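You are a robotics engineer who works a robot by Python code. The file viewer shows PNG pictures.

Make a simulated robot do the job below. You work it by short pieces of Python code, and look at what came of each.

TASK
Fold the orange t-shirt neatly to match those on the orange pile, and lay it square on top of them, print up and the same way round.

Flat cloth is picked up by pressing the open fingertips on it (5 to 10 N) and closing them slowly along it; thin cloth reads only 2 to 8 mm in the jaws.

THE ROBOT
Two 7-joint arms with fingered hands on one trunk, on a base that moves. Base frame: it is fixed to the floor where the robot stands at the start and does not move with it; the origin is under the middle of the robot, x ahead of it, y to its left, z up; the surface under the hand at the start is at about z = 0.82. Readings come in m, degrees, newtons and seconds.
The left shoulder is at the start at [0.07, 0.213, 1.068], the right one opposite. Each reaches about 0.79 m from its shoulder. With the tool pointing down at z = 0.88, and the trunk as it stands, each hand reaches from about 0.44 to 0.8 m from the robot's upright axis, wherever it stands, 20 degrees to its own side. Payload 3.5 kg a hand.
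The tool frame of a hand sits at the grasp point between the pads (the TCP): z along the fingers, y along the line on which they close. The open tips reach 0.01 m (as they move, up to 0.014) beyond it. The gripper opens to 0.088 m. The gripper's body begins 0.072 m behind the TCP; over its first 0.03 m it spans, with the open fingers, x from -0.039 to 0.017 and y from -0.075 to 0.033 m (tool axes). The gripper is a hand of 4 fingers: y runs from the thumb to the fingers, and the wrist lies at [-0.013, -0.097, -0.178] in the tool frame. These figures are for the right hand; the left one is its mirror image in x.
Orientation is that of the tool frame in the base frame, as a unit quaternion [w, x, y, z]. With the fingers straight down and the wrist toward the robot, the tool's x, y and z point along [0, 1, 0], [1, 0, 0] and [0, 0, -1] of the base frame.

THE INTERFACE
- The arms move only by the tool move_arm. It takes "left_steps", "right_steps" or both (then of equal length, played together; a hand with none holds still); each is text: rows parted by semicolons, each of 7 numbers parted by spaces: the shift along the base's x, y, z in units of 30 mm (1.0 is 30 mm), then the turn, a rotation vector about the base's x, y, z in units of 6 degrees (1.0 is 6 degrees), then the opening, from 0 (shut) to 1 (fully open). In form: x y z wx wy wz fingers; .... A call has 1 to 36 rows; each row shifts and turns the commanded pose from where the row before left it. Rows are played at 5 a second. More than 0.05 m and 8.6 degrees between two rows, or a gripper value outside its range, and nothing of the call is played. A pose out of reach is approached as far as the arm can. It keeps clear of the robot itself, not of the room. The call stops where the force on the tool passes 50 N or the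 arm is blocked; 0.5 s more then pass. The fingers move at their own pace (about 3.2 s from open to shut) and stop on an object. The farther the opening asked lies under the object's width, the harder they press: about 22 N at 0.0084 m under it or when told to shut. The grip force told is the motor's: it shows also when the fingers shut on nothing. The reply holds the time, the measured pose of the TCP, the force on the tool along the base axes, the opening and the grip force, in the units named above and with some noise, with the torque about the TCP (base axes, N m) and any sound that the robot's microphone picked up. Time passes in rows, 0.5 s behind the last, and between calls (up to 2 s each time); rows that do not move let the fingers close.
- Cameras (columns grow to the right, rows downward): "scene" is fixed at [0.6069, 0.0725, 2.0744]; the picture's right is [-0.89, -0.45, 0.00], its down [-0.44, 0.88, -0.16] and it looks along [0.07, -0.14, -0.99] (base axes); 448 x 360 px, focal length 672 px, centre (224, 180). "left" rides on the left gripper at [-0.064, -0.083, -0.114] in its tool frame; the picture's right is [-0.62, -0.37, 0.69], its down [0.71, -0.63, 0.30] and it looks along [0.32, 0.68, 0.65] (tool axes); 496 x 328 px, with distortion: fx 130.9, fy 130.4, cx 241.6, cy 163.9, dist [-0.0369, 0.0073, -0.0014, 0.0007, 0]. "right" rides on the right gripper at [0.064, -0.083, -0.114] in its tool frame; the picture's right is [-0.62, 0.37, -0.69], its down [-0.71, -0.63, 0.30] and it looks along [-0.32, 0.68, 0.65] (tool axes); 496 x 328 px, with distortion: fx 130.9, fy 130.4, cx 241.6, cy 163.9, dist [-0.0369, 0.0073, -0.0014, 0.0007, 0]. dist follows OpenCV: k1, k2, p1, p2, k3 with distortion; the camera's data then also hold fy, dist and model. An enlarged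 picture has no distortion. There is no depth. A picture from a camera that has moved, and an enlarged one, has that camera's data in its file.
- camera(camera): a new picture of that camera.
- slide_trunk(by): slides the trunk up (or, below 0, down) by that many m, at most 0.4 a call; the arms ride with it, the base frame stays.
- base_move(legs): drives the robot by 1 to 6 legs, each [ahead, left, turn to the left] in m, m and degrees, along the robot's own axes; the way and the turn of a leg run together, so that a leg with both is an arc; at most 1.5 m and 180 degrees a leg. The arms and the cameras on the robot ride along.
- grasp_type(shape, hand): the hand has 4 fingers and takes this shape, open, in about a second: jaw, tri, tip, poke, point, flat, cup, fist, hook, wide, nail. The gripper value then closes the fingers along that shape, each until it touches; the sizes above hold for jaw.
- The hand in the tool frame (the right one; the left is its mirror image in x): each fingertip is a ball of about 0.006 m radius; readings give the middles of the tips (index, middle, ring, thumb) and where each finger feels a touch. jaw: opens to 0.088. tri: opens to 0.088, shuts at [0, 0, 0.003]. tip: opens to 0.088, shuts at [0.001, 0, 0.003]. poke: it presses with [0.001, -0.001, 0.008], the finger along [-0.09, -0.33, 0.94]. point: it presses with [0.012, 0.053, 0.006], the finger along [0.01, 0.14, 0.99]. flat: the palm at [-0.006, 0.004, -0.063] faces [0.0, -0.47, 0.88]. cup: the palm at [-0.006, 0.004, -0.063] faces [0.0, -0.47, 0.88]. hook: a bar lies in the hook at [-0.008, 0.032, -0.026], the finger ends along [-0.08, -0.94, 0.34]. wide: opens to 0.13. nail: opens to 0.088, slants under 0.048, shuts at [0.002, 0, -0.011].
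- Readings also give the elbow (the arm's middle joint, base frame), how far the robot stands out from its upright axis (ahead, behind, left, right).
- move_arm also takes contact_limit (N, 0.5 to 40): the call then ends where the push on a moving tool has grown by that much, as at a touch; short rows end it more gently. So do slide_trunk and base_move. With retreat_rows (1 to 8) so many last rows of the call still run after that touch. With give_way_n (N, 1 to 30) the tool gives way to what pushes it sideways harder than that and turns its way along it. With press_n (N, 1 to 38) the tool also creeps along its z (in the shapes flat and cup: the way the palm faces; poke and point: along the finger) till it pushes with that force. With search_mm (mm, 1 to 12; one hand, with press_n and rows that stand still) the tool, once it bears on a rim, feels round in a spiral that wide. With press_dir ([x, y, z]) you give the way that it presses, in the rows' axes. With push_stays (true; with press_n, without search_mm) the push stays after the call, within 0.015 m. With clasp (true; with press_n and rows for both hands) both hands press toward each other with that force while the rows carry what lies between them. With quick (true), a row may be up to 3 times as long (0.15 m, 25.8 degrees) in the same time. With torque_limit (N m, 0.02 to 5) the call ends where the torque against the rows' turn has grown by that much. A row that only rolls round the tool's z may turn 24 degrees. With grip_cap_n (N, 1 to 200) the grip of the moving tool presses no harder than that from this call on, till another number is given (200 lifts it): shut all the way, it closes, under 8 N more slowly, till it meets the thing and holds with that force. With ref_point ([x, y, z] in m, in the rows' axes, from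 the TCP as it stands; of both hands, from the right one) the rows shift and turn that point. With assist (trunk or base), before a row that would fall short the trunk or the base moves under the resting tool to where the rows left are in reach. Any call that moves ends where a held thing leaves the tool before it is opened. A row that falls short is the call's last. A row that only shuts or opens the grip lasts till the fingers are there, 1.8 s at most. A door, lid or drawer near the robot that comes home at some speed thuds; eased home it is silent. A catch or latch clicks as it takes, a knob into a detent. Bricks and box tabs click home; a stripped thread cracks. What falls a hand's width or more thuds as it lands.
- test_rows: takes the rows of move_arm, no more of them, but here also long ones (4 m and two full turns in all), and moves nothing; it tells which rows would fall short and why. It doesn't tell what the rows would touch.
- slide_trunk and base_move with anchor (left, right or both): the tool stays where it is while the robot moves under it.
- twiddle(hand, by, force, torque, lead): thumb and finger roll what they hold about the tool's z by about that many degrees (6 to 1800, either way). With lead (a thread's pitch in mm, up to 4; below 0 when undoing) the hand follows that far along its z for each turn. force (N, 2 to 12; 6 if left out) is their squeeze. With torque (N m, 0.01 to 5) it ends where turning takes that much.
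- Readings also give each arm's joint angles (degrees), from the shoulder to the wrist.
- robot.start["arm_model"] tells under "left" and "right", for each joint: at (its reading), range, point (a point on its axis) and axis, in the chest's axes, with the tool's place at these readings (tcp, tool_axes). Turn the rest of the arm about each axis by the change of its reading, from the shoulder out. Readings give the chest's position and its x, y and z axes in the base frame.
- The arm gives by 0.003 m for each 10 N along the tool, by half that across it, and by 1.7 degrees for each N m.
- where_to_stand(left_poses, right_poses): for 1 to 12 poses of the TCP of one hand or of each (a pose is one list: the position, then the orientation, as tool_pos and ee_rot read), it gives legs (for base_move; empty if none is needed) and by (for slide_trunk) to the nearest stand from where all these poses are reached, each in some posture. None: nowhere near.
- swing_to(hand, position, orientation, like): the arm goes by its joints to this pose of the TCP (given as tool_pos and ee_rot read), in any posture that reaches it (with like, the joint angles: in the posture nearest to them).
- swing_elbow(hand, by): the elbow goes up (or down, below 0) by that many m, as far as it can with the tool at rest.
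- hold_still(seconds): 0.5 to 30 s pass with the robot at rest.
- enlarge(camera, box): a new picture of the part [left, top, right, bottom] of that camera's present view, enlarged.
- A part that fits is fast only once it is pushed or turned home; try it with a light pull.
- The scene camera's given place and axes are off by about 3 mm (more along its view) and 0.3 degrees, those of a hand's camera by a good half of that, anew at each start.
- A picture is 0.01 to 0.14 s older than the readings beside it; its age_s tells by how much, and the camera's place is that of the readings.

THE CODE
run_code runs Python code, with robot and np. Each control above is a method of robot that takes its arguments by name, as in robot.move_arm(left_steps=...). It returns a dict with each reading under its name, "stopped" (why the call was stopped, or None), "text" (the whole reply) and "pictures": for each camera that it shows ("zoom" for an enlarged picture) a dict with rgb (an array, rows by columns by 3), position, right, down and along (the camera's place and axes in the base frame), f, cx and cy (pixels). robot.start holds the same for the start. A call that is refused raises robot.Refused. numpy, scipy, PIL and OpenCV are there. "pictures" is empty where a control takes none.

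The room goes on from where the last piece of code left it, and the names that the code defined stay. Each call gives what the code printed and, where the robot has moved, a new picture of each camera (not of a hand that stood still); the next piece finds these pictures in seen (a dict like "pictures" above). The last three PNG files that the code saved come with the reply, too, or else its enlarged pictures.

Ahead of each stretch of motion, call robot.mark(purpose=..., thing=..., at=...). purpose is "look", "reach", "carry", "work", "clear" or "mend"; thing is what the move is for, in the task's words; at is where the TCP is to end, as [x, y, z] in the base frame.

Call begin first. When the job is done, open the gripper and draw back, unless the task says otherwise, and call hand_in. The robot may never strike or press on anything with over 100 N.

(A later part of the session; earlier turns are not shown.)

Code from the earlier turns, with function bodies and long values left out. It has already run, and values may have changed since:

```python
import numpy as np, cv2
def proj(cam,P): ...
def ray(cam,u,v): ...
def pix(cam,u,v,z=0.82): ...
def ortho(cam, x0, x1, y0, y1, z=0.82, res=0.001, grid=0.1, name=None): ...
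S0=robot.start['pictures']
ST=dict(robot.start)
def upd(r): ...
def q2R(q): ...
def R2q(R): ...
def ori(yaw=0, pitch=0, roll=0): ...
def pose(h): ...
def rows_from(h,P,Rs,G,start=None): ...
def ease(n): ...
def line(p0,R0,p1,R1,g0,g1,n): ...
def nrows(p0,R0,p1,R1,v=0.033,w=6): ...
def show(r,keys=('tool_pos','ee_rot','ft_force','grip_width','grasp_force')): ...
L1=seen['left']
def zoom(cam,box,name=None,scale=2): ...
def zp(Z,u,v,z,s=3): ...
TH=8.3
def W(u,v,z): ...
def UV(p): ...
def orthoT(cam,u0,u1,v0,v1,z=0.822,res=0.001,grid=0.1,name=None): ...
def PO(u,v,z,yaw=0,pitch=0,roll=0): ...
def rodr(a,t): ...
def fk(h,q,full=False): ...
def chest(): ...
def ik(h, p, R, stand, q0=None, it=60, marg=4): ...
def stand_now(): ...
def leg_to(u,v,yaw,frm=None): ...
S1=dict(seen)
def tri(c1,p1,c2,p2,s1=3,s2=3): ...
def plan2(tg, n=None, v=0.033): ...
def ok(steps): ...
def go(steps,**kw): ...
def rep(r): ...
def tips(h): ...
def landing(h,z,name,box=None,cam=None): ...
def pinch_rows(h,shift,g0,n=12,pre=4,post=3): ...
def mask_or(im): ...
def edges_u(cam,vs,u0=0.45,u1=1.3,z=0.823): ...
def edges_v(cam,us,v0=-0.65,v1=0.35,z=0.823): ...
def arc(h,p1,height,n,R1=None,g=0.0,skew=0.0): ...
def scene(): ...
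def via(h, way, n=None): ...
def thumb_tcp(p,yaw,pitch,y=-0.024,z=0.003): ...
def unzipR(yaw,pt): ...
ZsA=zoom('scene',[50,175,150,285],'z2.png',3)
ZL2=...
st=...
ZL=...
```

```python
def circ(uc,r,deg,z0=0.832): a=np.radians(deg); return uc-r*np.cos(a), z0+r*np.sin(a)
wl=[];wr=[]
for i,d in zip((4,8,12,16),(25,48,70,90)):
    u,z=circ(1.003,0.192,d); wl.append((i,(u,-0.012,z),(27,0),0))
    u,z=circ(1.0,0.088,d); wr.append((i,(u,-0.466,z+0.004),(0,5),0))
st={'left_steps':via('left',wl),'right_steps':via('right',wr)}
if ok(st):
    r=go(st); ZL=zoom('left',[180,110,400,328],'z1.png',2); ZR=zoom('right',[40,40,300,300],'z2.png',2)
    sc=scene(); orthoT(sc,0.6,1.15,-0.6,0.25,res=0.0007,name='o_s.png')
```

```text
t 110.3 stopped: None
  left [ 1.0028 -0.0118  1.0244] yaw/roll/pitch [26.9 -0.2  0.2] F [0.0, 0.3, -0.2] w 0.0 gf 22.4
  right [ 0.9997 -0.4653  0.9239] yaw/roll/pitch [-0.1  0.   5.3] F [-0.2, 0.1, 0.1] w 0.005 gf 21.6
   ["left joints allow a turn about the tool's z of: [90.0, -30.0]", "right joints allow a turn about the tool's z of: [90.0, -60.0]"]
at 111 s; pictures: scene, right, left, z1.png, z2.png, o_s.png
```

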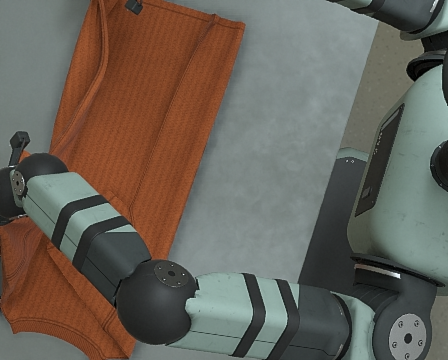

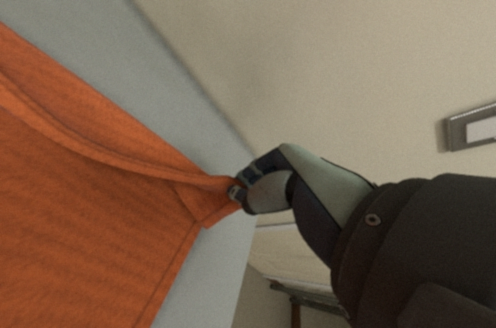

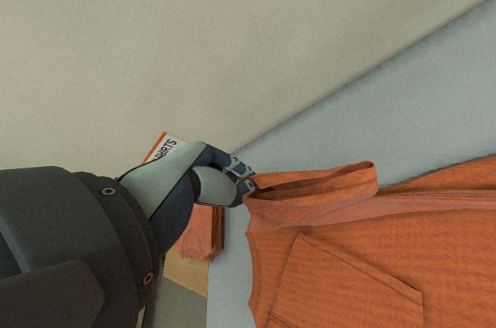

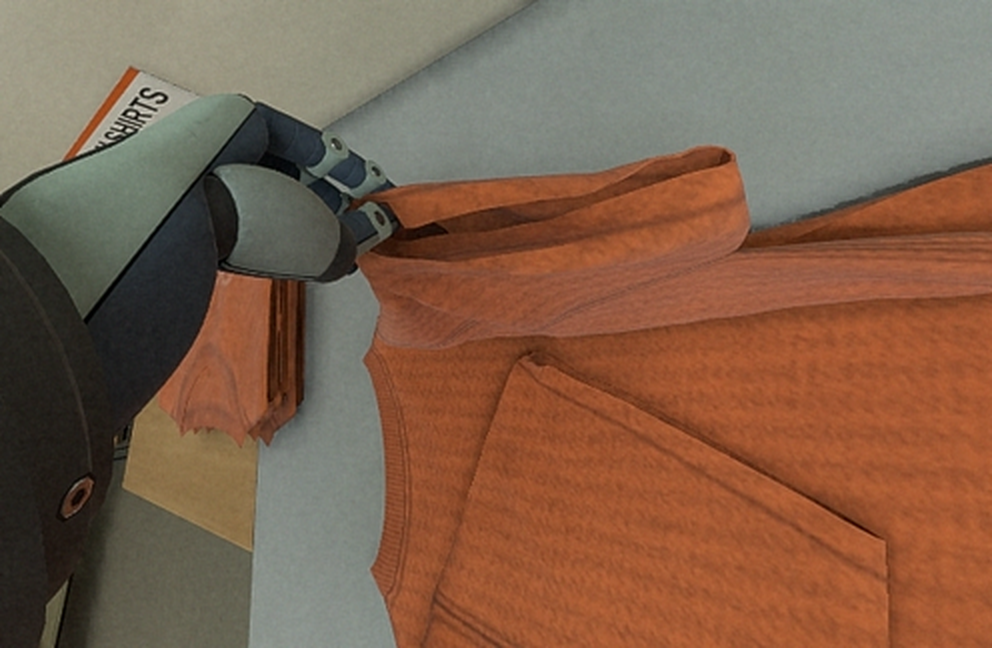

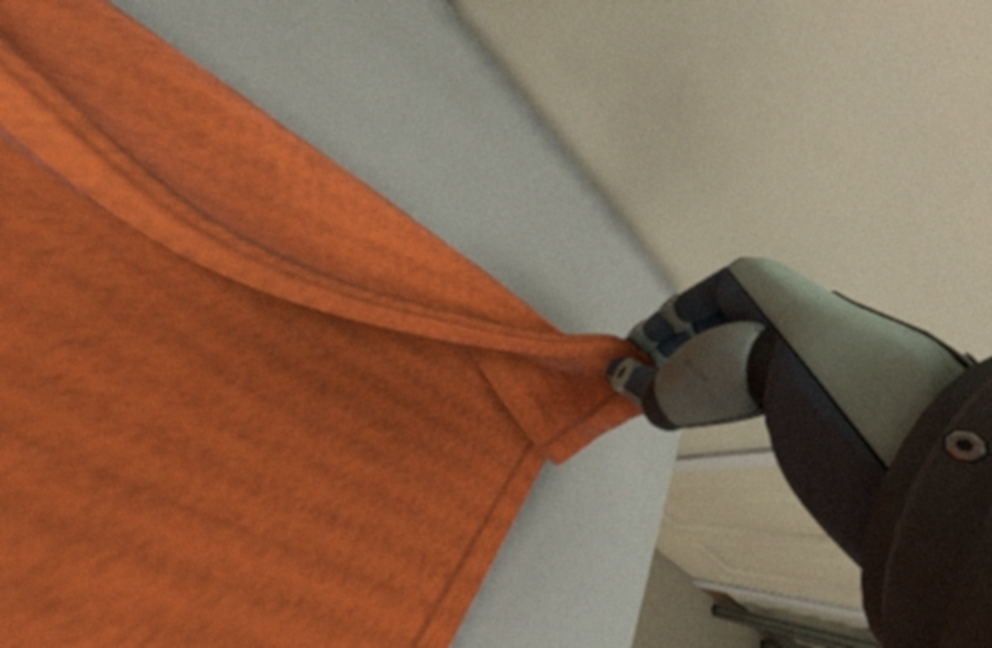

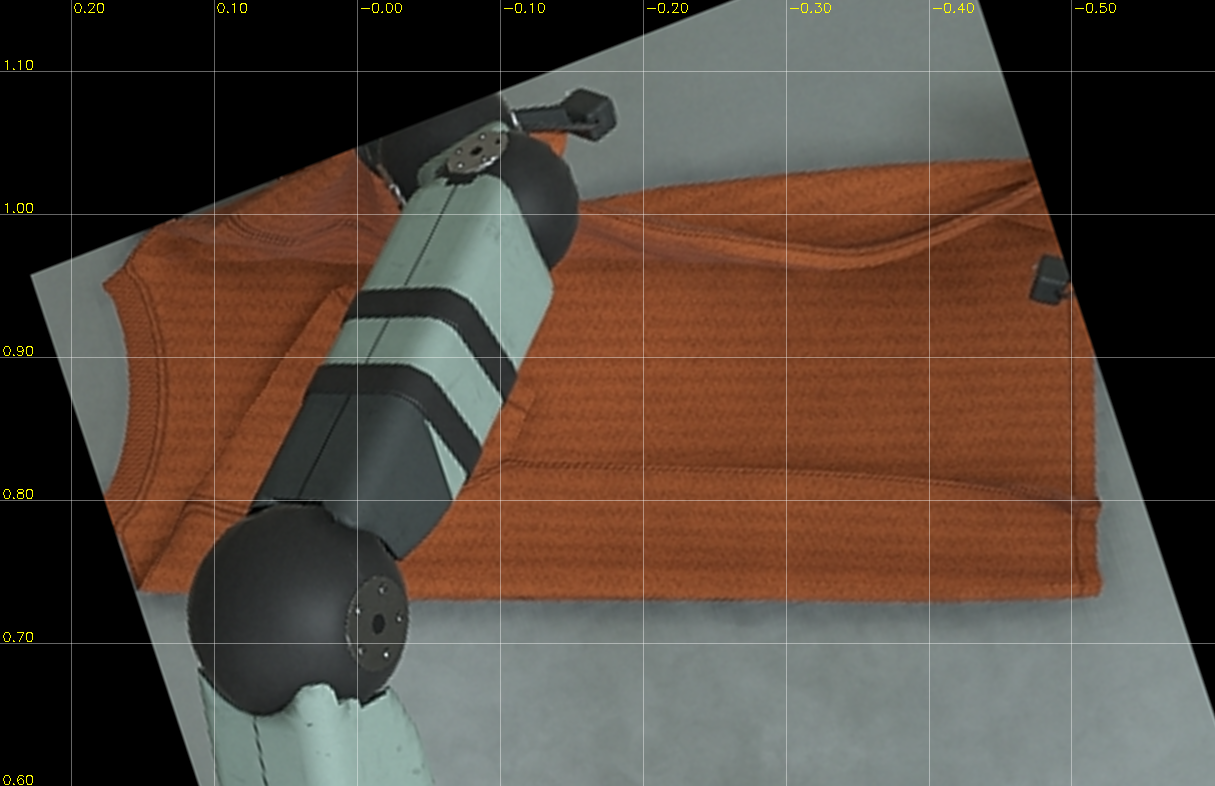

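```python
st={'left_steps':via('left',[(5,(1.055,-0.002,0.975),(22,4),0),(9,(1.0,-0.002,0.978),(24,2),0),(13,(0.925,-0.003,0.958),(27,0),0),(17,(0.862,-0.004,0.905),(27,0),0),(21,(0.832,-0.004,0.856),(27,0),0)]),
    'right_steps':via('right',[(5,(1.015,-0.468,0.912),(0,5),0),(9,(0.997,-0.468,0.912),(0,5),0),(13,(0.962,-0.468,0.90),(0,6),0),(17,(0.93,-0.468,0.872),(0,7),0),(21,(0.918,-0.468,0.848),(0,7),0)])}
if ok(st):
    r=go(st); ZL=zoom('left',[180,90,400,280],'z1.png',2); ZR=zoom('right',[40,40,300,300],'z2.png',2)
    sc=scene(); orthoT(sc,0.6,1.15,-0.6,0.25,res=0.0007,name='o_s.png')
    edges_u(sc,[-0.47,-0.44,-0.4,-0.3,-0.2,-0.13,-0.05,0.0,0.05,0.1,0.14],z=0.826)
```

```text
t 115.6 stopped: None
  left [ 0.8309 -0.0033  0.856 ] yaw/roll/pitch [26.9  0.  -0.2] F [0.3, 0.3, 0.0] w 0.0 gf 22.8
  right [ 0.918  -0.4676  0.8484] yaw/roll/pitch [-0.  -0.3  6.9] F [-0.2, 0.1, 0.5] w 0.005 gf 22.4
   ["left joints allow a turn about the tool's z of: [250.0, -200.0]", "right joints allow a turn about the tool's z of: [140.0, -80.0]"]
v=-0.470 [(0.7305, 'in'), (0.8355, 'out'), (0.8465, 'in'), (1.0, 'out')]
v=-0.440 [(0.73, 'in'), (1.0015, 'out')]
v=-0.400 [(0.729, 'in'), (1.0015, 'out')]
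v=-0.300 [(0.7295, 'in'), (0.998, 'out')]
v=-0.200 [(0.73, 'in'), (1.002, 'out')]
v=-0.130 [(0.73, 'in'), (0.7895, 'out'), (0.814, 'in'), (1.0005, 'out')]
v=-0.050 [(0.8265, 'in'), (0.9955, 'out')]
v=0.000 [(0.885, 'in'), (0.994, 'out')]
v=0.050 [(0.789, 'in'), (0.9905, 'out')]
v=0.100 [(0.78, 'in'), (0.992, 'out')]
v=0.140 [(0.7845, 'in')]
at 116 s; pictures: scene, right, left, z1.png, z2.png, o_s.png
```

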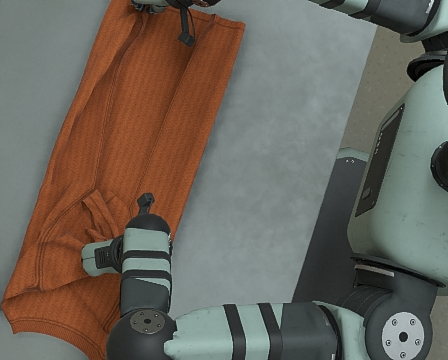

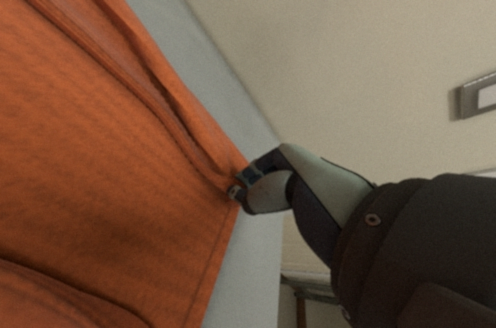

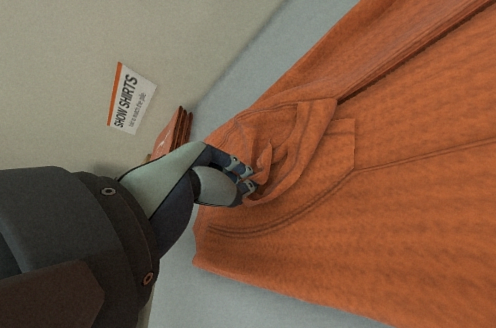

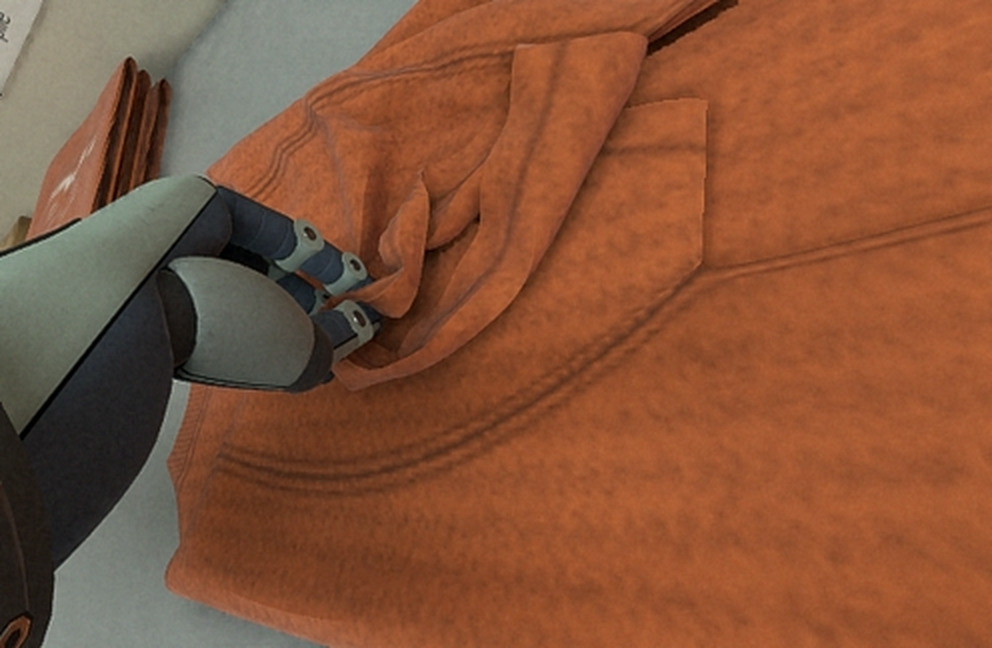

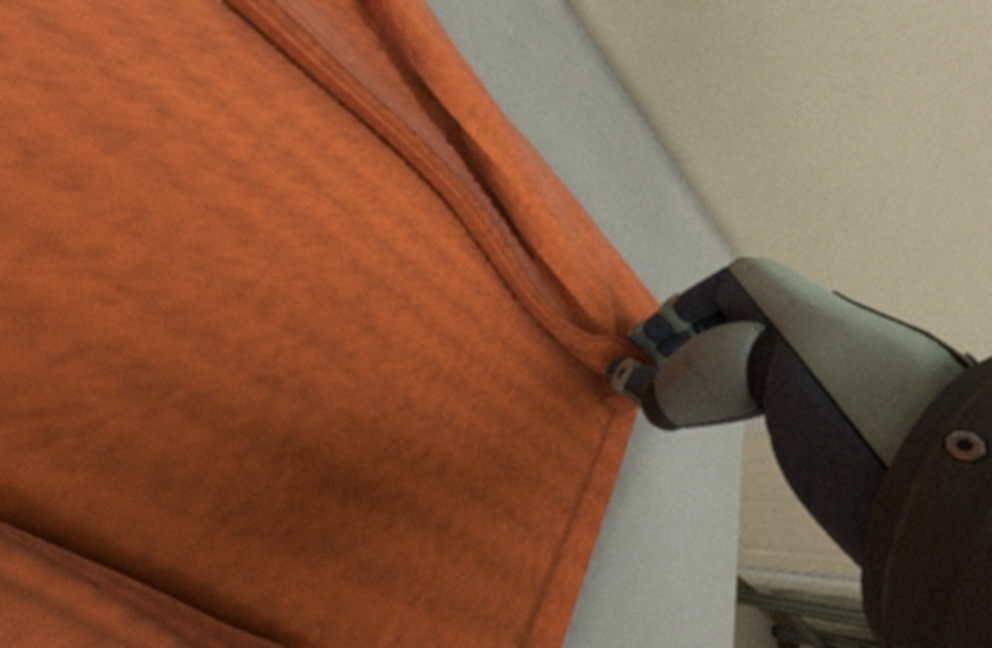

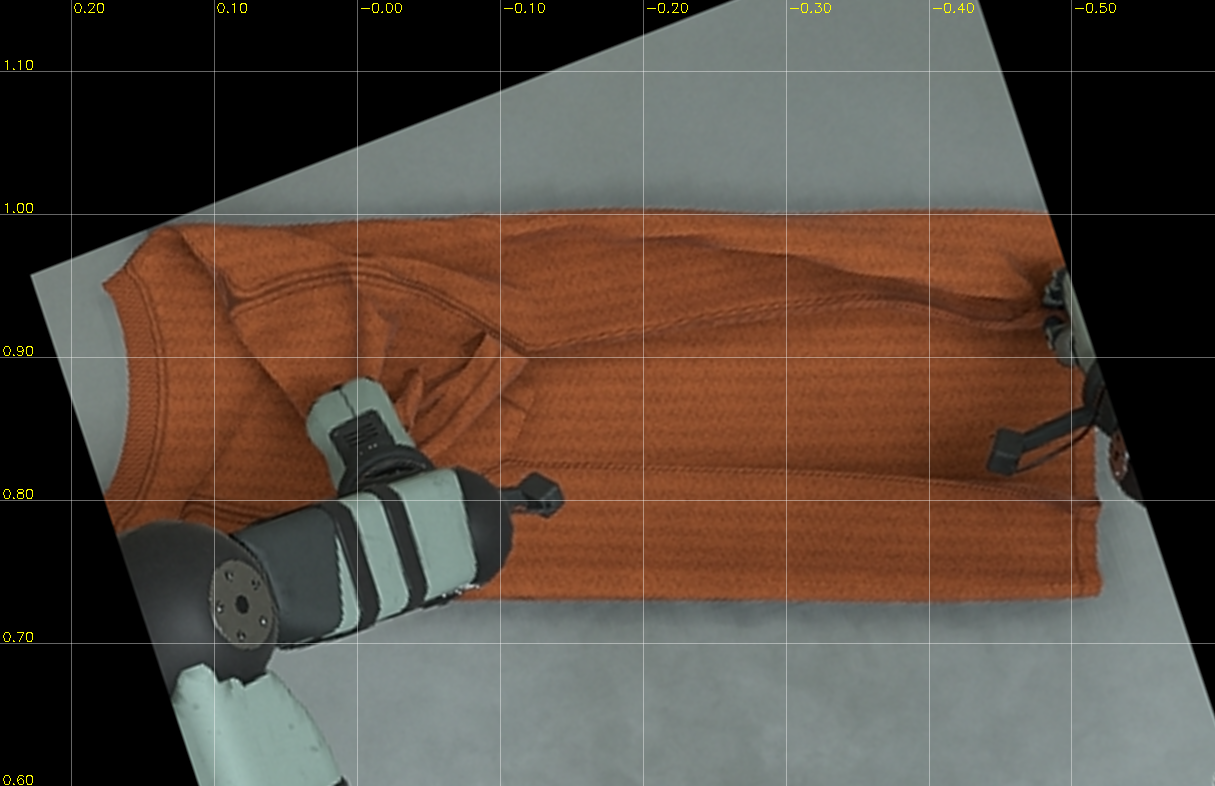

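```python
st={'left_steps':via('left',[(4,(0.832,0.012,0.878),(20,0),0),(8,(0.826,0.024,0.866),(15,0),0)]),
    'right_steps':via('right',[(4,(0.915,-0.472,0.86),(0,7),0),(8,(0.908,-0.475,0.853),(0,7),0)])}
if ok(st):
    r=go(st); ZL=zoom('left',[180,90,400,280],'z1.png',2); ZR=zoom('right',[40,40,300,300],'z2.png',2)
    sc=scene(); orthoT(sc,0.6,1.15,-0.6,0.25,res=0.0007,name='o_s.png')
    edges_u(sc,[-0.47,-0.44,-0.4,-0.3,-0.2,-0.13,-0.05,0.0,0.05,0.1,0.14],z=0.826)
```

```text
t 118.1 stopped: None
  left [0.8268 0.024  0.8663] yaw/roll/pitch [15.3 -0.1 -0.2] F [0.0, 0.0, 0.1] w 0.0 gf 22.3
  right [ 0.9087 -0.4749  0.8532] yaw/roll/pitch [-0.  -0.3  6.9] F [-0.2, 0.4, 0.2] w 0.005 gf 21.6
   ["left joints allow a turn about the tool's z of: [240.0, -210.0]", "right joints allow a turn about the tool's z of: [150.0, -90.0]"]
v=-0.470 [(0.7305, 'in'), (0.8095, 'out'), (0.837, 'in'), (0.9925, 'out')]
v=-0.440 [(0.7295, 'in'), (0.993, 'out')]
v=-0.400 [(0.729, 'in'), (0.9925, 'out')]
v=-0.300 [(0.7295, 'in'), (0.9925, 'out')]
v=-0.200 [(0.73, 'in'), (0.9935, 'out')]
v=-0.130 [(0.73, 'in'), (0.9925, 'out')]
v=-0.050 [(0.7305, 'in'), (0.7715, 'out'), (0.787, 'in'), (0.9915, 'out')]
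v=0.000 [(0.85, 'in'), (0.992, 'out')]
v=0.050 [(0.877, 'in'), (0.9905, 'out')]
v=0.100 [(0.775, 'in'), (0.9905, 'out')]
v=0.140 [(0.756, 'in')]
at 118 s; pictures: scene, right, left, z1.png, z2.png, o_s.png
```

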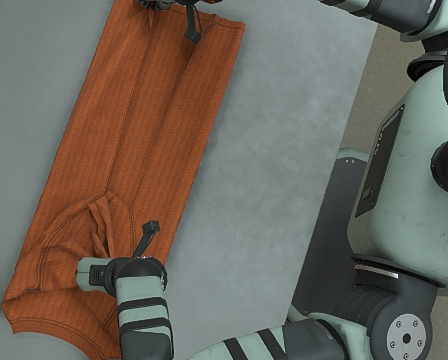

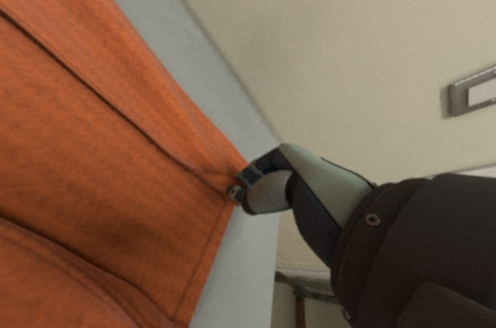

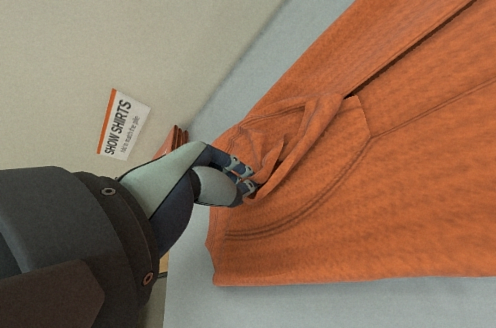

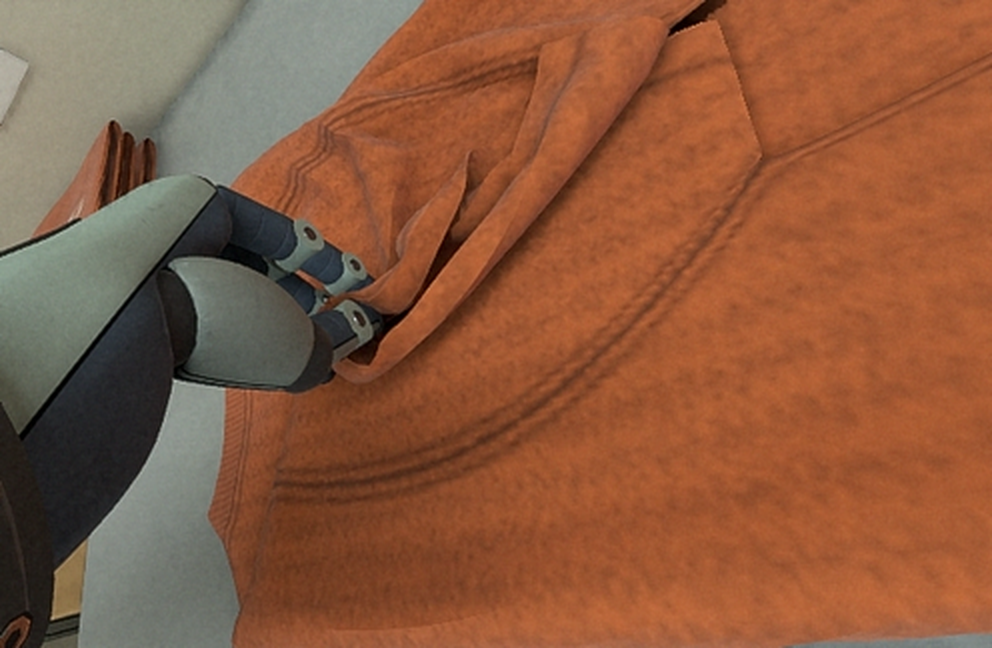

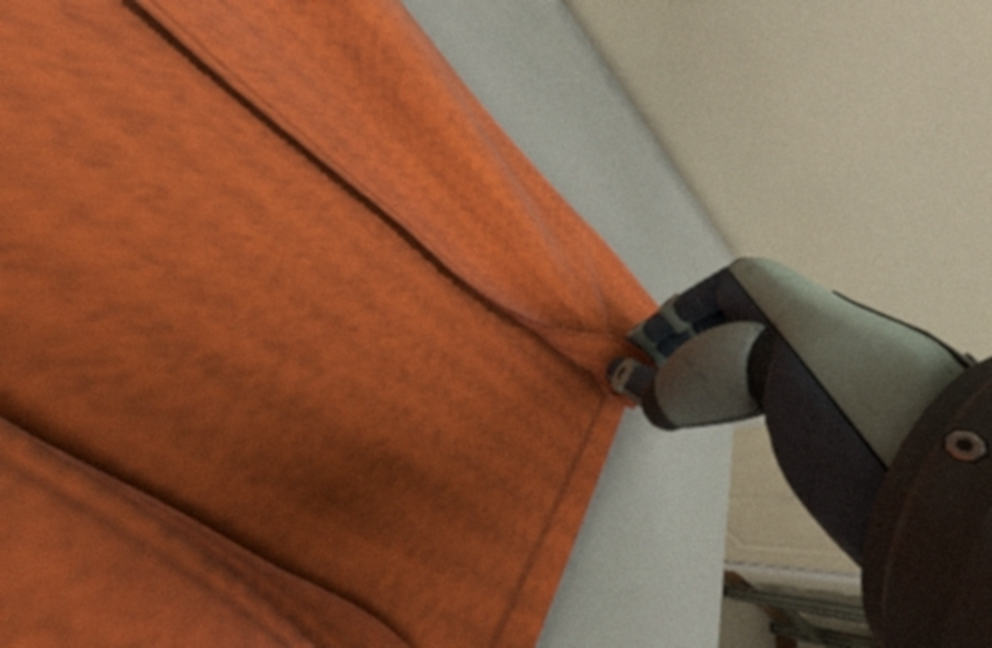

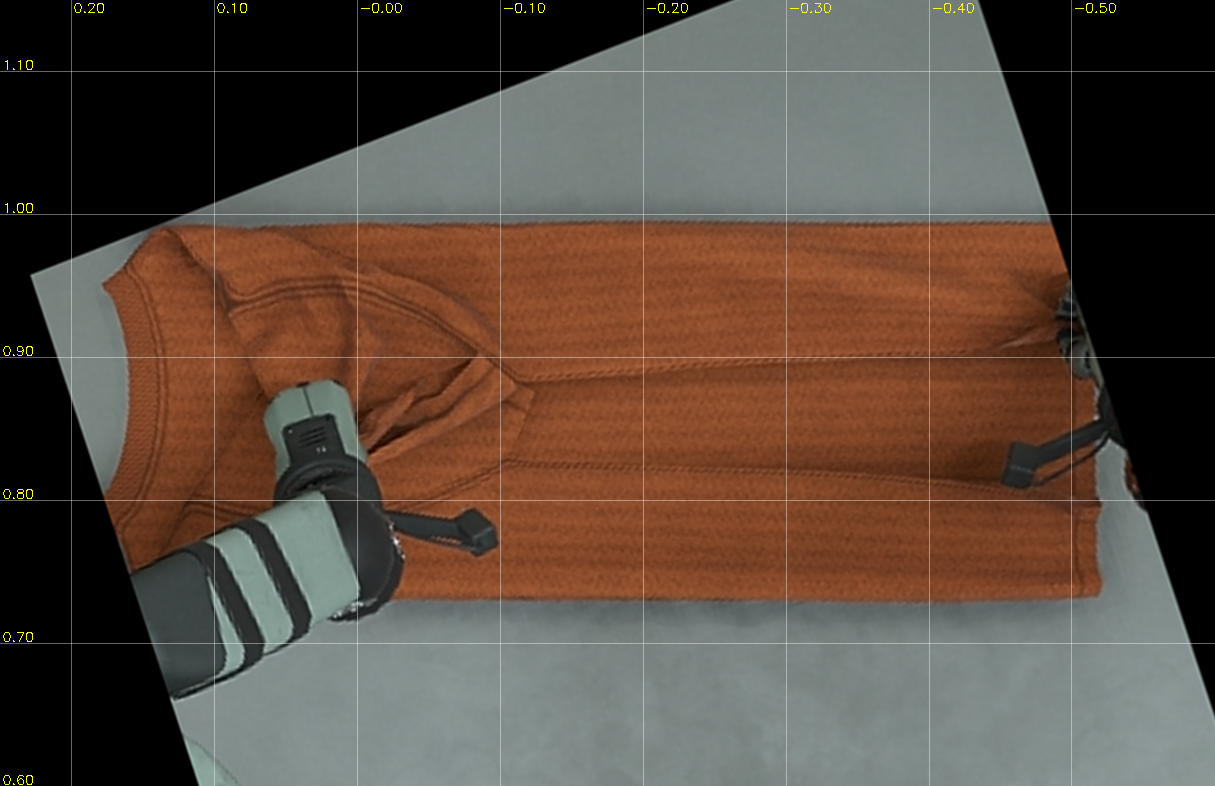

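```python
st={'left_steps':via('left',[(3,(0.829,0.02,0.849),(15,5),0),(10,(0.810,0.014,0.847),(15,10),0.42),(12,(0.806,0.013,0.852),(15,12),0.42),(16,(0.80,0.025,0.885),(12,12),0.42)]),
    'right_steps':via('right',[(3,(0.914,-0.474,0.845),(0,7),0),(10,(0.900,-0.474,0.845),(0,7),0.38),(12,(0.899,-0.474,0.852),(0,7),0.38),(16,(0.895,-0.49,0.89),(10,5),0.4)])}
if ok(st):
    robot.mark(purpose='clear',thing='the far flap of the orange t-shirt',at=W(0.80,0.025,0.885).tolist())
    r=go(st); ZL=zoom('left',[215,110,350,240],'z1.png',3); ZR=zoom('right',[40,40,300,300],'z2.png',2)
    sc=scene(); orthoT(sc,0.6,1.15,-0.6,0.25,res=0.0007,name='o_s.png')
    edges_u(sc,[-0.47,-0.44,-0.4,-0.3,-0.2,-0.13,-0.05,0.0,0.05,0.1,0.14],z=0.826)
```

```text
t 121.7 stopped: None
  left [0.7994 0.0246 0.8845] yaw/roll/pitch [11.8  0.2 12.1] F [-0.2, 0.6, -0.3] w 0.036 gf 0.1
  right [ 0.8938 -0.4905  0.8901] yaw/roll/pitch [9.9 0.6 5.3] F [-0.2, 0.1, -0.1] w 0.0341 gf 0.1
   ["left joints allow a turn about the tool's z of: [0.0, 0.0]", "right joints allow a turn about the tool's z of: [210.0, -80.0]"]
v=-0.470 [(0.7305, 'in'), (0.9965, 'out')]
v=-0.440 [(0.7295, 'in'), (0.997, 'out')]
v=-0.400 [(0.729, 'in'), (0.9975, 'out')]
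v=-0.300 [(0.7295, 'in'), (0.9955, 'out')]
v=-0.200 [(0.73, 'in'), (0.9955, 'out')]
v=-0.130 [(0.73, 'in'), (0.9945, 'out')]
v=-0.050 [(0.7305, 'in'), (0.992, 'out')]
v=0.000 [(0.8205, 'in'), (0.993, 'out')]
v=0.050 [(0.853, 'in'), (0.9905, 'out')]
v=0.100 [(0.733, 'in'), (0.991, 'out')]
v=0.140 [(0.7345, 'in')]
at 122 s; pictures: scene, right, left, z1.png, z2.png, o_s.png
```

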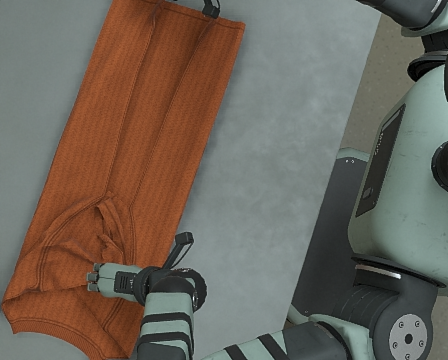

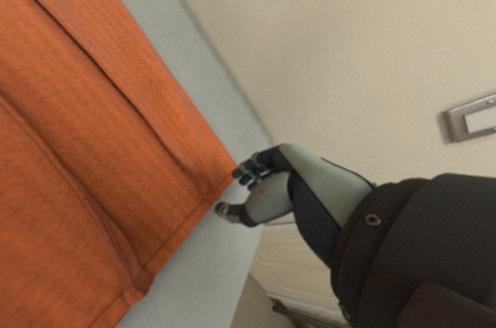

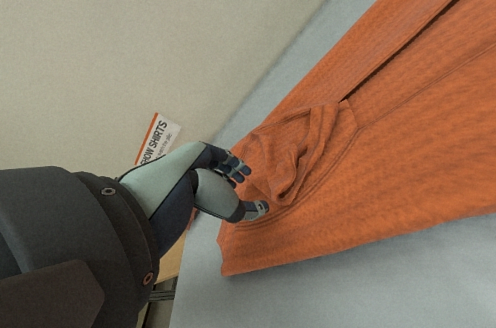

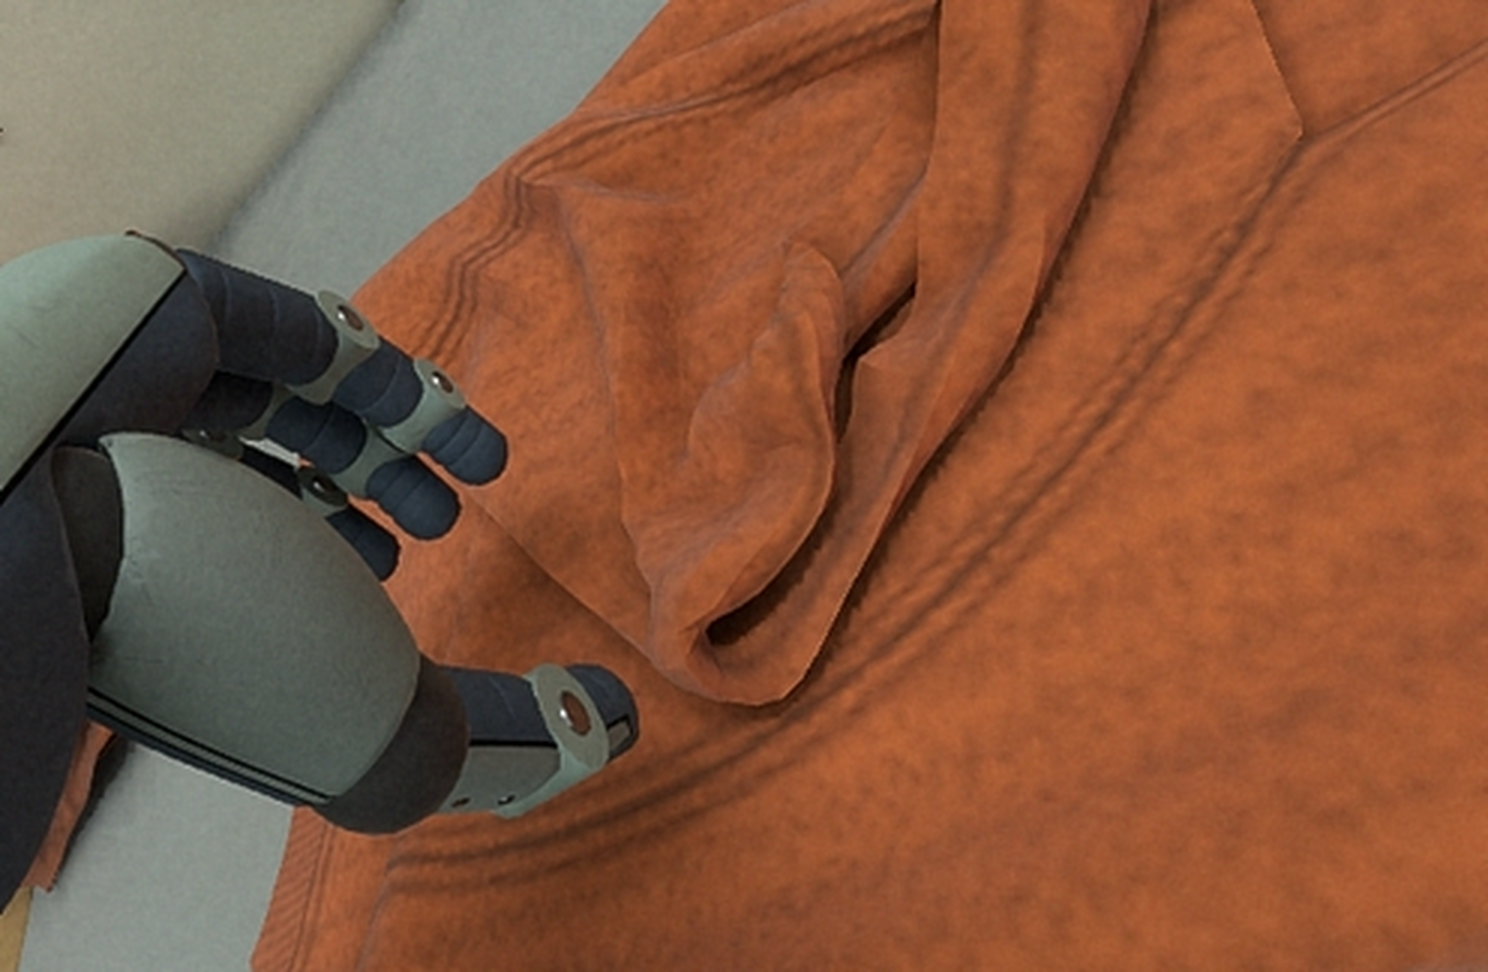

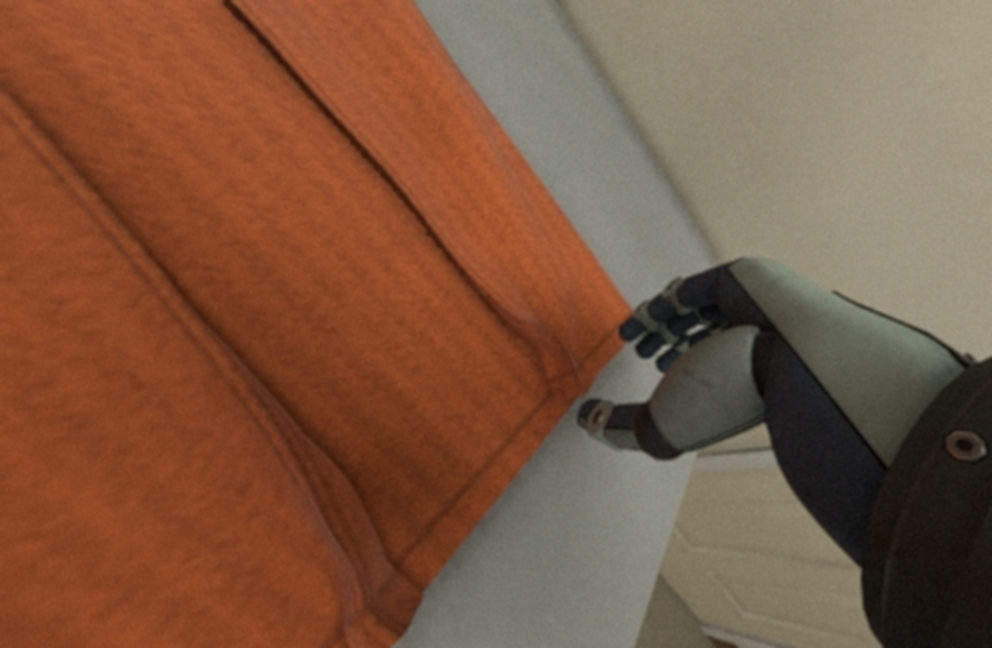

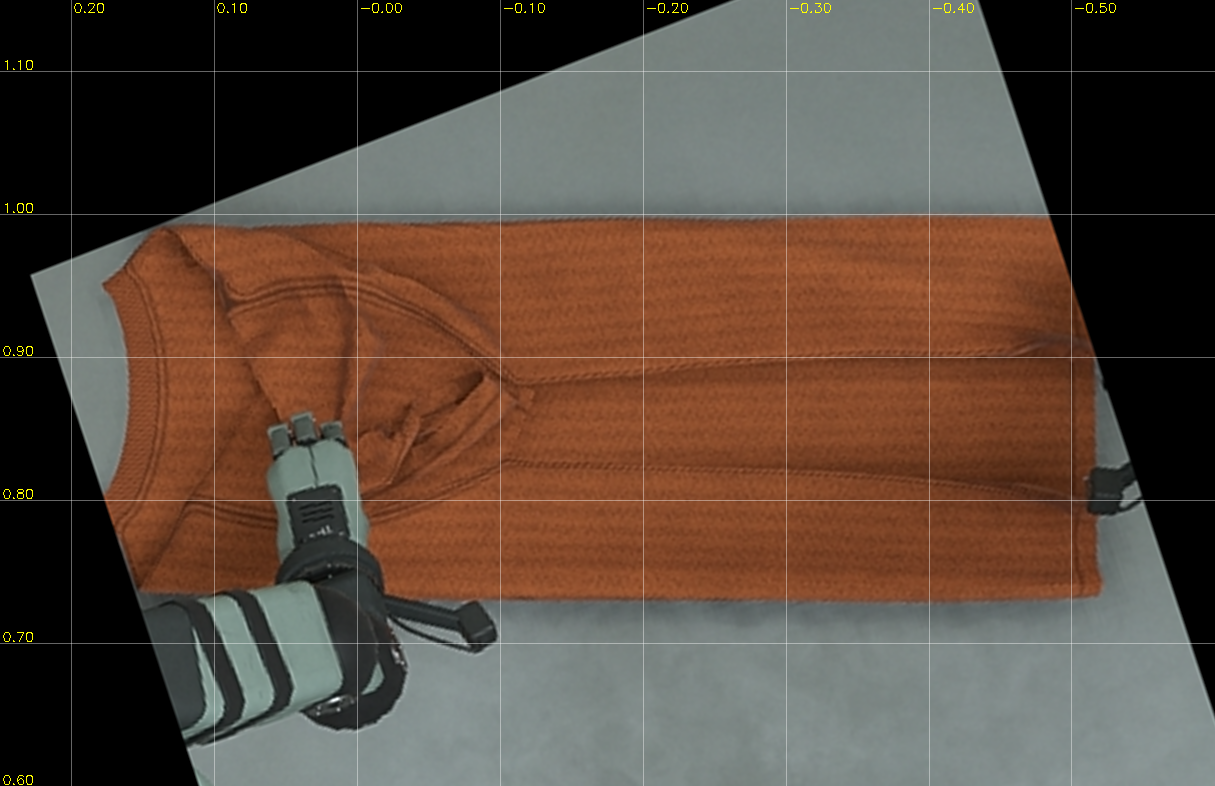

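```python
for n,p in dict(footA=(755,830),footA2=(490,935),legA=(700,840),footB=(697,707),f3=(628,952),f4=(600,825)).items(): print(n,UV(zp(S0['left'],*p,0.03)).round(3))
print('L1 foot',UV(pix(L1,258,201,0.03)).round(3),UV(pix(L1,246,203,0.03)).round(3))
print('S1',UV(pix(S1['left'],186,284,0.03)).round(3),UV(pix(S1['left'],150,296,0.03)).round(3))
def segd(a,b,c,d):
    t=np.linspace(0,1,8)[:,None]; A=a+(b-a)*t; B=c+(d-c)*t
    return np.linalg.norm(A[:,None]-B[None],axis=-1).min()
Q0={'left':np.array([120,50,35,110,35,20,-35.]),'right':np.array([120,45,35,110,35,20,-30.])}
def both(pl,ol,pr,orr,s,q0=None):
    q0=q0 or Q0
    ql,el,PL=ik('left',W(*pl),ori(TH+ol[0],ol[1]),s,q0['left'],it=80); qr,er,PR=ik('right',W(*pr),ori(TH+orr[0],orr[1]),s,q0['right'],it=80)
    SL=[PL[1],PL[3],PL[5],np.array(pl)]; SR=[PR[1],PR[3],PR[5],np.array(pr)]
    d=min(segd(SL[i],SL[i+1],SR[j],SR[j+1]) for i in range(3) for j in range(3))
    return max(el,er),d,{'left':ql,'right':qr},(el,er)
import time; t0=time.time()
for yaw in(30,45,60,75):
  for u0 in(0.26,):
    line_=''
    for v0 in np.arange(-1.05,-0.44,0.05):
        e,d,q,ee=both((0.762,-0.485,0.835),(75,0),(0.962,-0.485,0.835),(95,0),(u0,v0,yaw,1.2))
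        line_+=f' {v0:.2f}:'+('ok%.2f'%d if e<0.002 else ('L' if ee[0]>0.002 else '')+('R' if ee[1]>0.002 else ''))
    print(yaw,u0,line_)
print(time.time()-t0)
```

```text
footA [0.746 1.151 0.03 ]
footA2 [1.27 3.26 0.03]
legA [0.843 1.408 0.03 ]
footB [1.203 1.167 0.03 ]
f3 [0.746 1.983 0.03 ]
f4 [1.192 1.999 0.03 ]
L1 foot [0.765 1.191 0.03 ] [0.738 1.373 0.03 ]
S1 [-0.692  2.12   0.03 ] [-1.638  3.415  0.03 ]
30 0.26  -1.05:LR -1.00:R -0.95:R -0.90:R -0.85:R -0.80:R -0.75:R -0.70:R -0.65:LR -0.60:LR -0.55:LR -0.50:L -0.45:L
45 0.26  -1.05:LR -1.00:LR -0.95:LR -0.90:LR -0.85:LR -0.80:LR -0.75:LR -0.70:LR -0.65:L -0.60:L -0.55:L -0.50:L -0.45:L
60 0.26  -1.05:LR -1.00:LR -0.95:LR -0.90:LR -0.85:LR -0.80:LR -0.75:L -0.70:L -0.65:L -0.60:L -0.55:L -0.50:L -0.45:L
75 0.26  -1.05:LR -1.00:LR -0.95:LR -0.90:LR -0.85:L -0.80:L -0.75:L -0.70:L -0.65:L -0.60:L -0.55:L -0.50:L -0.45:L
1.690767765045166
at 122 s; pictures: none, as the robot has not moved
```

```python
def chk(s,pts,hl=-90,hr=90,pl=0,pr=0,q0=None,verbose=True):
    q=q0 or {'left':np.array([100,50,35,110,35,20,-60.]),'right':np.array([100,50,35,100,35,20,-60.])}; out=''
    for v,z in pts:
        e,d,q,ee=both((0.765,v,z),(hl,pl),(0.962,v,z),(hr,pr),s,q)
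        out+=f' ({v:.2f},{z:.2f}):'+('ok%.2f'%d if e<0.002 else ('L%.3f'%ee[0] if ee[0]>0.002 else '')+('R%.3f'%ee[1] if ee[1]>0.002 else ''))
    if verbose: print(s,out)
    return q
path=[(-0.485,0.835),(-0.45,0.93),(-0.37,1.0),(-0.27,1.04),(-0.17,1.05),(-0.07,1.02),(0.03,0.96),(0.11,0.86)]
for s in[(0.337,-0.24,0,1.2),(0.38,-0.27,0,1.2),(0.42,-0.27,0,1.2),(0.40,-0.27,12,1.2),(0.40,-0.1,0,1.2),(0.40,0.0,0,1.2),(0.41,-0.1,25,1.2),(0.41,-0.12,40,1.2),(0.41,-0.03,25,1.2)]:
    q=chk(s,path)
print('second pinch')
for s in[(0.41,-0.1,25,1.2),(0.41,-0.12,40,1.2),(0.41,-0.03,25,1.2),(0.41,-0.2,45,1.2),(0.41,-0.05,40,1.2)]:
    q=chk(s,[(0.125,0.84),(0.125,1.0),(0.125,1.12),(0.125,1.25)],80,100,q0=Q0)
```

```text
(0.337, -0.24, 0, 1.2)  (-0.48,0.83):L0.006R0.019 (-0.45,0.93):ok0.14 (-0.37,1.00):ok0.15 (-0.27,1.04):ok0.18 (-0.17,1.05):R0.007 (-0.07,1.02):R0.040 (0.03,0.96):R0.100 (0.11,0.86):R0.161
(0.38, -0.27, 0, 1.2)  (-0.48,0.83):ok0.20 (-0.45,0.93):ok0.20 (-0.37,1.00):ok0.20 (-0.27,1.04):ok0.20 (-0.17,1.05):ok0.20 (-0.07,1.02):R0.029 (0.03,0.96):R0.096 (0.11,0.86):R0.159
(0.42, -0.27, 0, 1.2)  (-0.48,0.83):ok0.20 (-0.45,0.93):ok0.20 (-0.37,1.00):ok0.20 (-0.27,1.04):ok0.20 (-0.17,1.05):ok0.20 (-0.07,1.02):R0.009 (0.03,0.96):R0.078 (0.11,0.86):R0.141
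(0.4, -0.27, 12, 1.2)  (-0.48,0.83):L0.017 (-0.45,0.93):ok0.20 (-0.37,1.00):ok0.20 (-0.27,1.04):ok0.20 (-0.17,1.05):ok0.20 (-0.07,1.02):ok0.20 (0.03,0.96):R0.026 (0.11,0.86):R0.095
(0.4, -0.1, 0, 1.2)  (-0.48,0.83):L0.094R0.010 (-0.45,0.93):L0.065 (-0.37,1.00):ok0.19 (-0.27,1.04):ok0.20 (-0.17,1.05):ok0.20 (-0.07,1.02):ok0.20 (0.03,0.96):ok0.20 (0.11,0.86):R0.043
(0.4, 0.0, 0, 1.2)  (-0.48,0.83):L0.177R0.054 (-0.45,0.93):L0.151R0.020 (-0.37,1.00):L0.078 (-0.27,1.04):ok0.20 (-0.17,1.05):ok0.20 (-0.07,1.02):ok0.20 (0.03,0.96):ok0.20 (0.11,0.86):ok0.20
(0.41, -0.1, 25, 1.2)  (-0.48,0.83):L0.202 (-0.45,0.93):L0.173 (-0.37,1.00):L0.115 (-0.27,1.04):L0.033 (-0.17,1.05):ok0.20 (-0.07,1.02):ok0.20 (0.03,0.96):ok0.20 (0.11,0.86):ok0.20
(0.41, -0.12, 40, 1.2)  (-0.48,0.83):L0.209 (-0.45,0.93):L0.217 (-0.37,1.00):L0.161 (-0.27,1.04):L0.082 (-0.17,1.05):L0.013 (-0.07,1.02):ok0.20 (0.03,0.96):ok0.20 (0.11,0.86):ok0.20
(0.41, -0.03, 25, 1.2)  (-0.48,0.83):L0.251R0.004 (-0.45,0.93):L0.248 (-0.37,1.00):L0.174 (-0.27,1.04):L0.088 (-0.17,1.05):L0.009 (-0.07,1.02):ok0.20 (0.03,0.96):ok0.20 (0.11,0.86):ok0.20
second pinch
(0.41, -0.1, 25, 1.2)  (0.12,0.84):ok0.20 (0.12,1.00):ok0.20 (0.12,1.12):ok0.20 (0.12,1.25):L0.008
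(0.41, -0.12, 40, 1.2)  (0.12,0.84):L0.025 (0.12,1.00):L0.012 (0.12,1.12):L0.003 (0.12,1.25):L0.017
(0.41, -0.03, 25, 1.2)  (0.12,0.84):L0.031 (0.12,1.00):L0.013 (0.12,1.12):L0.002 (0.12,1.25):L0.030
(0.41, -0.2, 45, 1.2)  (0.12,0.84):ok0.20 (0.12,1.00):ok0.20 (0.12,1.12):ok0.20 (0.12,1.25):L0.009
(0.41, -0.05, 40, 1.2)  (0.12,0.84):L0.060 (0.12,1.00):L0.045 (0.12,1.12):L0.031 (0.12,1.25):L0.038
at 122 s; pictures: none, as the robot has not moved
```

```python
robot.mark(purpose='reach',thing='the hem corners of the orange t-shirt',at=W(0.757,-0.475,0.83).tolist())
r=upd(robot.base_move(legs=[leg_to(0.395,-0.265,0)])); print(stand_now(),r['stopped'])
st={'left_steps':via('left',[(5,(0.85,-0.10,0.905),(-25,5),0.45),(12,(0.79,-0.36,0.895),(-72,3),0.45),(18,(0.757,-0.475,0.86),(-90,3),0.45)]),
    'right_steps':via('right',[(12,(0.96,-0.475,0.88),(80,2),0.45),(18,(0.96,-0.470,0.86),(90,1),0.45)])}
if ok(st):
    r=go(st); ZL=landing('left',0.828,'z1.png'); ZR=landing('right',0.828,'z2.png'); print(ST['left_joint angles'],ST['right_joint angles'])
```

```text
(np.float64(0.3915698805280354), np.float64(-0.26207052230890093), 0.09999999999999964, 1.2062) None
Traceback (most recent call last):
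  File "code64", line 7, in <module>
    r=go(st); ZL=landing('left',0.828,'z1.png'); ZR=landing('right',0.828,'z2.png'); print(ST['left_joint angles'],ST['right_joint angles'])
  File "code14", line 15, in go
    r=upd(robot.move_arm(**steps,**kw))
          ~~~~~~~~~~~~~~^^^^^^^^^^^^^^
Refused: row 3 steps farther than a row can; nothing moved
at 123 s; pictures: scene, right, left
```

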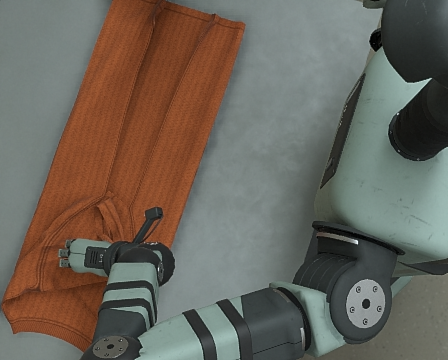

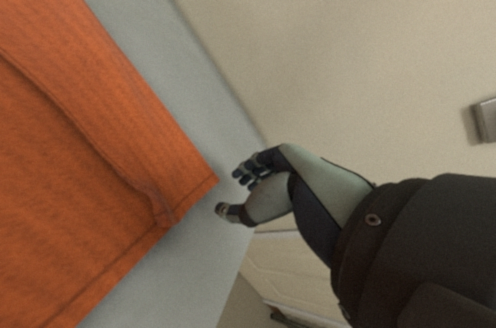

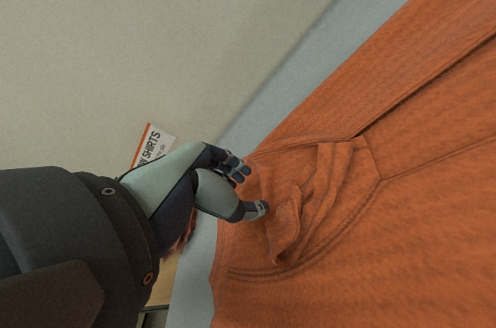

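```python
st={'left_steps':via('left',[(7,(0.85,-0.11,0.905),(-25,5),0.45),(15,(0.79,-0.36,0.895),(-70,3),0.45),(21,(0.757,-0.475,0.86),(-90,3),0.45)]),
    'right_steps':via('right',[(15,(0.96,-0.475,0.88),(80,2),0.45),(21,(0.96,-0.470,0.86),(90,1),0.45)])}
if ok(st):
    r=go(st); ZL=landing('left',0.828,'z1.png'); ZR=landing('right',0.828,'z2.png'); print(ST['left_joint angles'],ST['right_joint angles'])
    sc=scene(); orthoT(sc,0.6,1.15,-0.6,0.25,res=0.0007,name='o_s.png')
```

```text
t 128.7 stopped: None
  left [ 0.7568 -0.475   0.8598] yaw/roll/pitch [-90.    0.1   2.9] F [0.2, 0.6, 0.1] w 0.0384 gf 0.0
  right [ 0.9594 -0.4698  0.8609] yaw/roll/pitch [90.1  0.   0.9] F [-0.2, -0.1, 0.3] w 0.0384 gf 0.1
   ["left joints allow a turn about the tool's z of: [40.0, -60.0]", "right joints allow a turn about the tool's z of: [130.0, 0.0]"]
[99.2, -15.6, 48.4, 85.4, 7.7, -1.3, -73.2] [88.3, 15.3, -8.4, 33.9, -68.8, -40.6, -51.9]
at 129 s; pictures: scene, right, left, z1.png, z2.png, o_s.png
```

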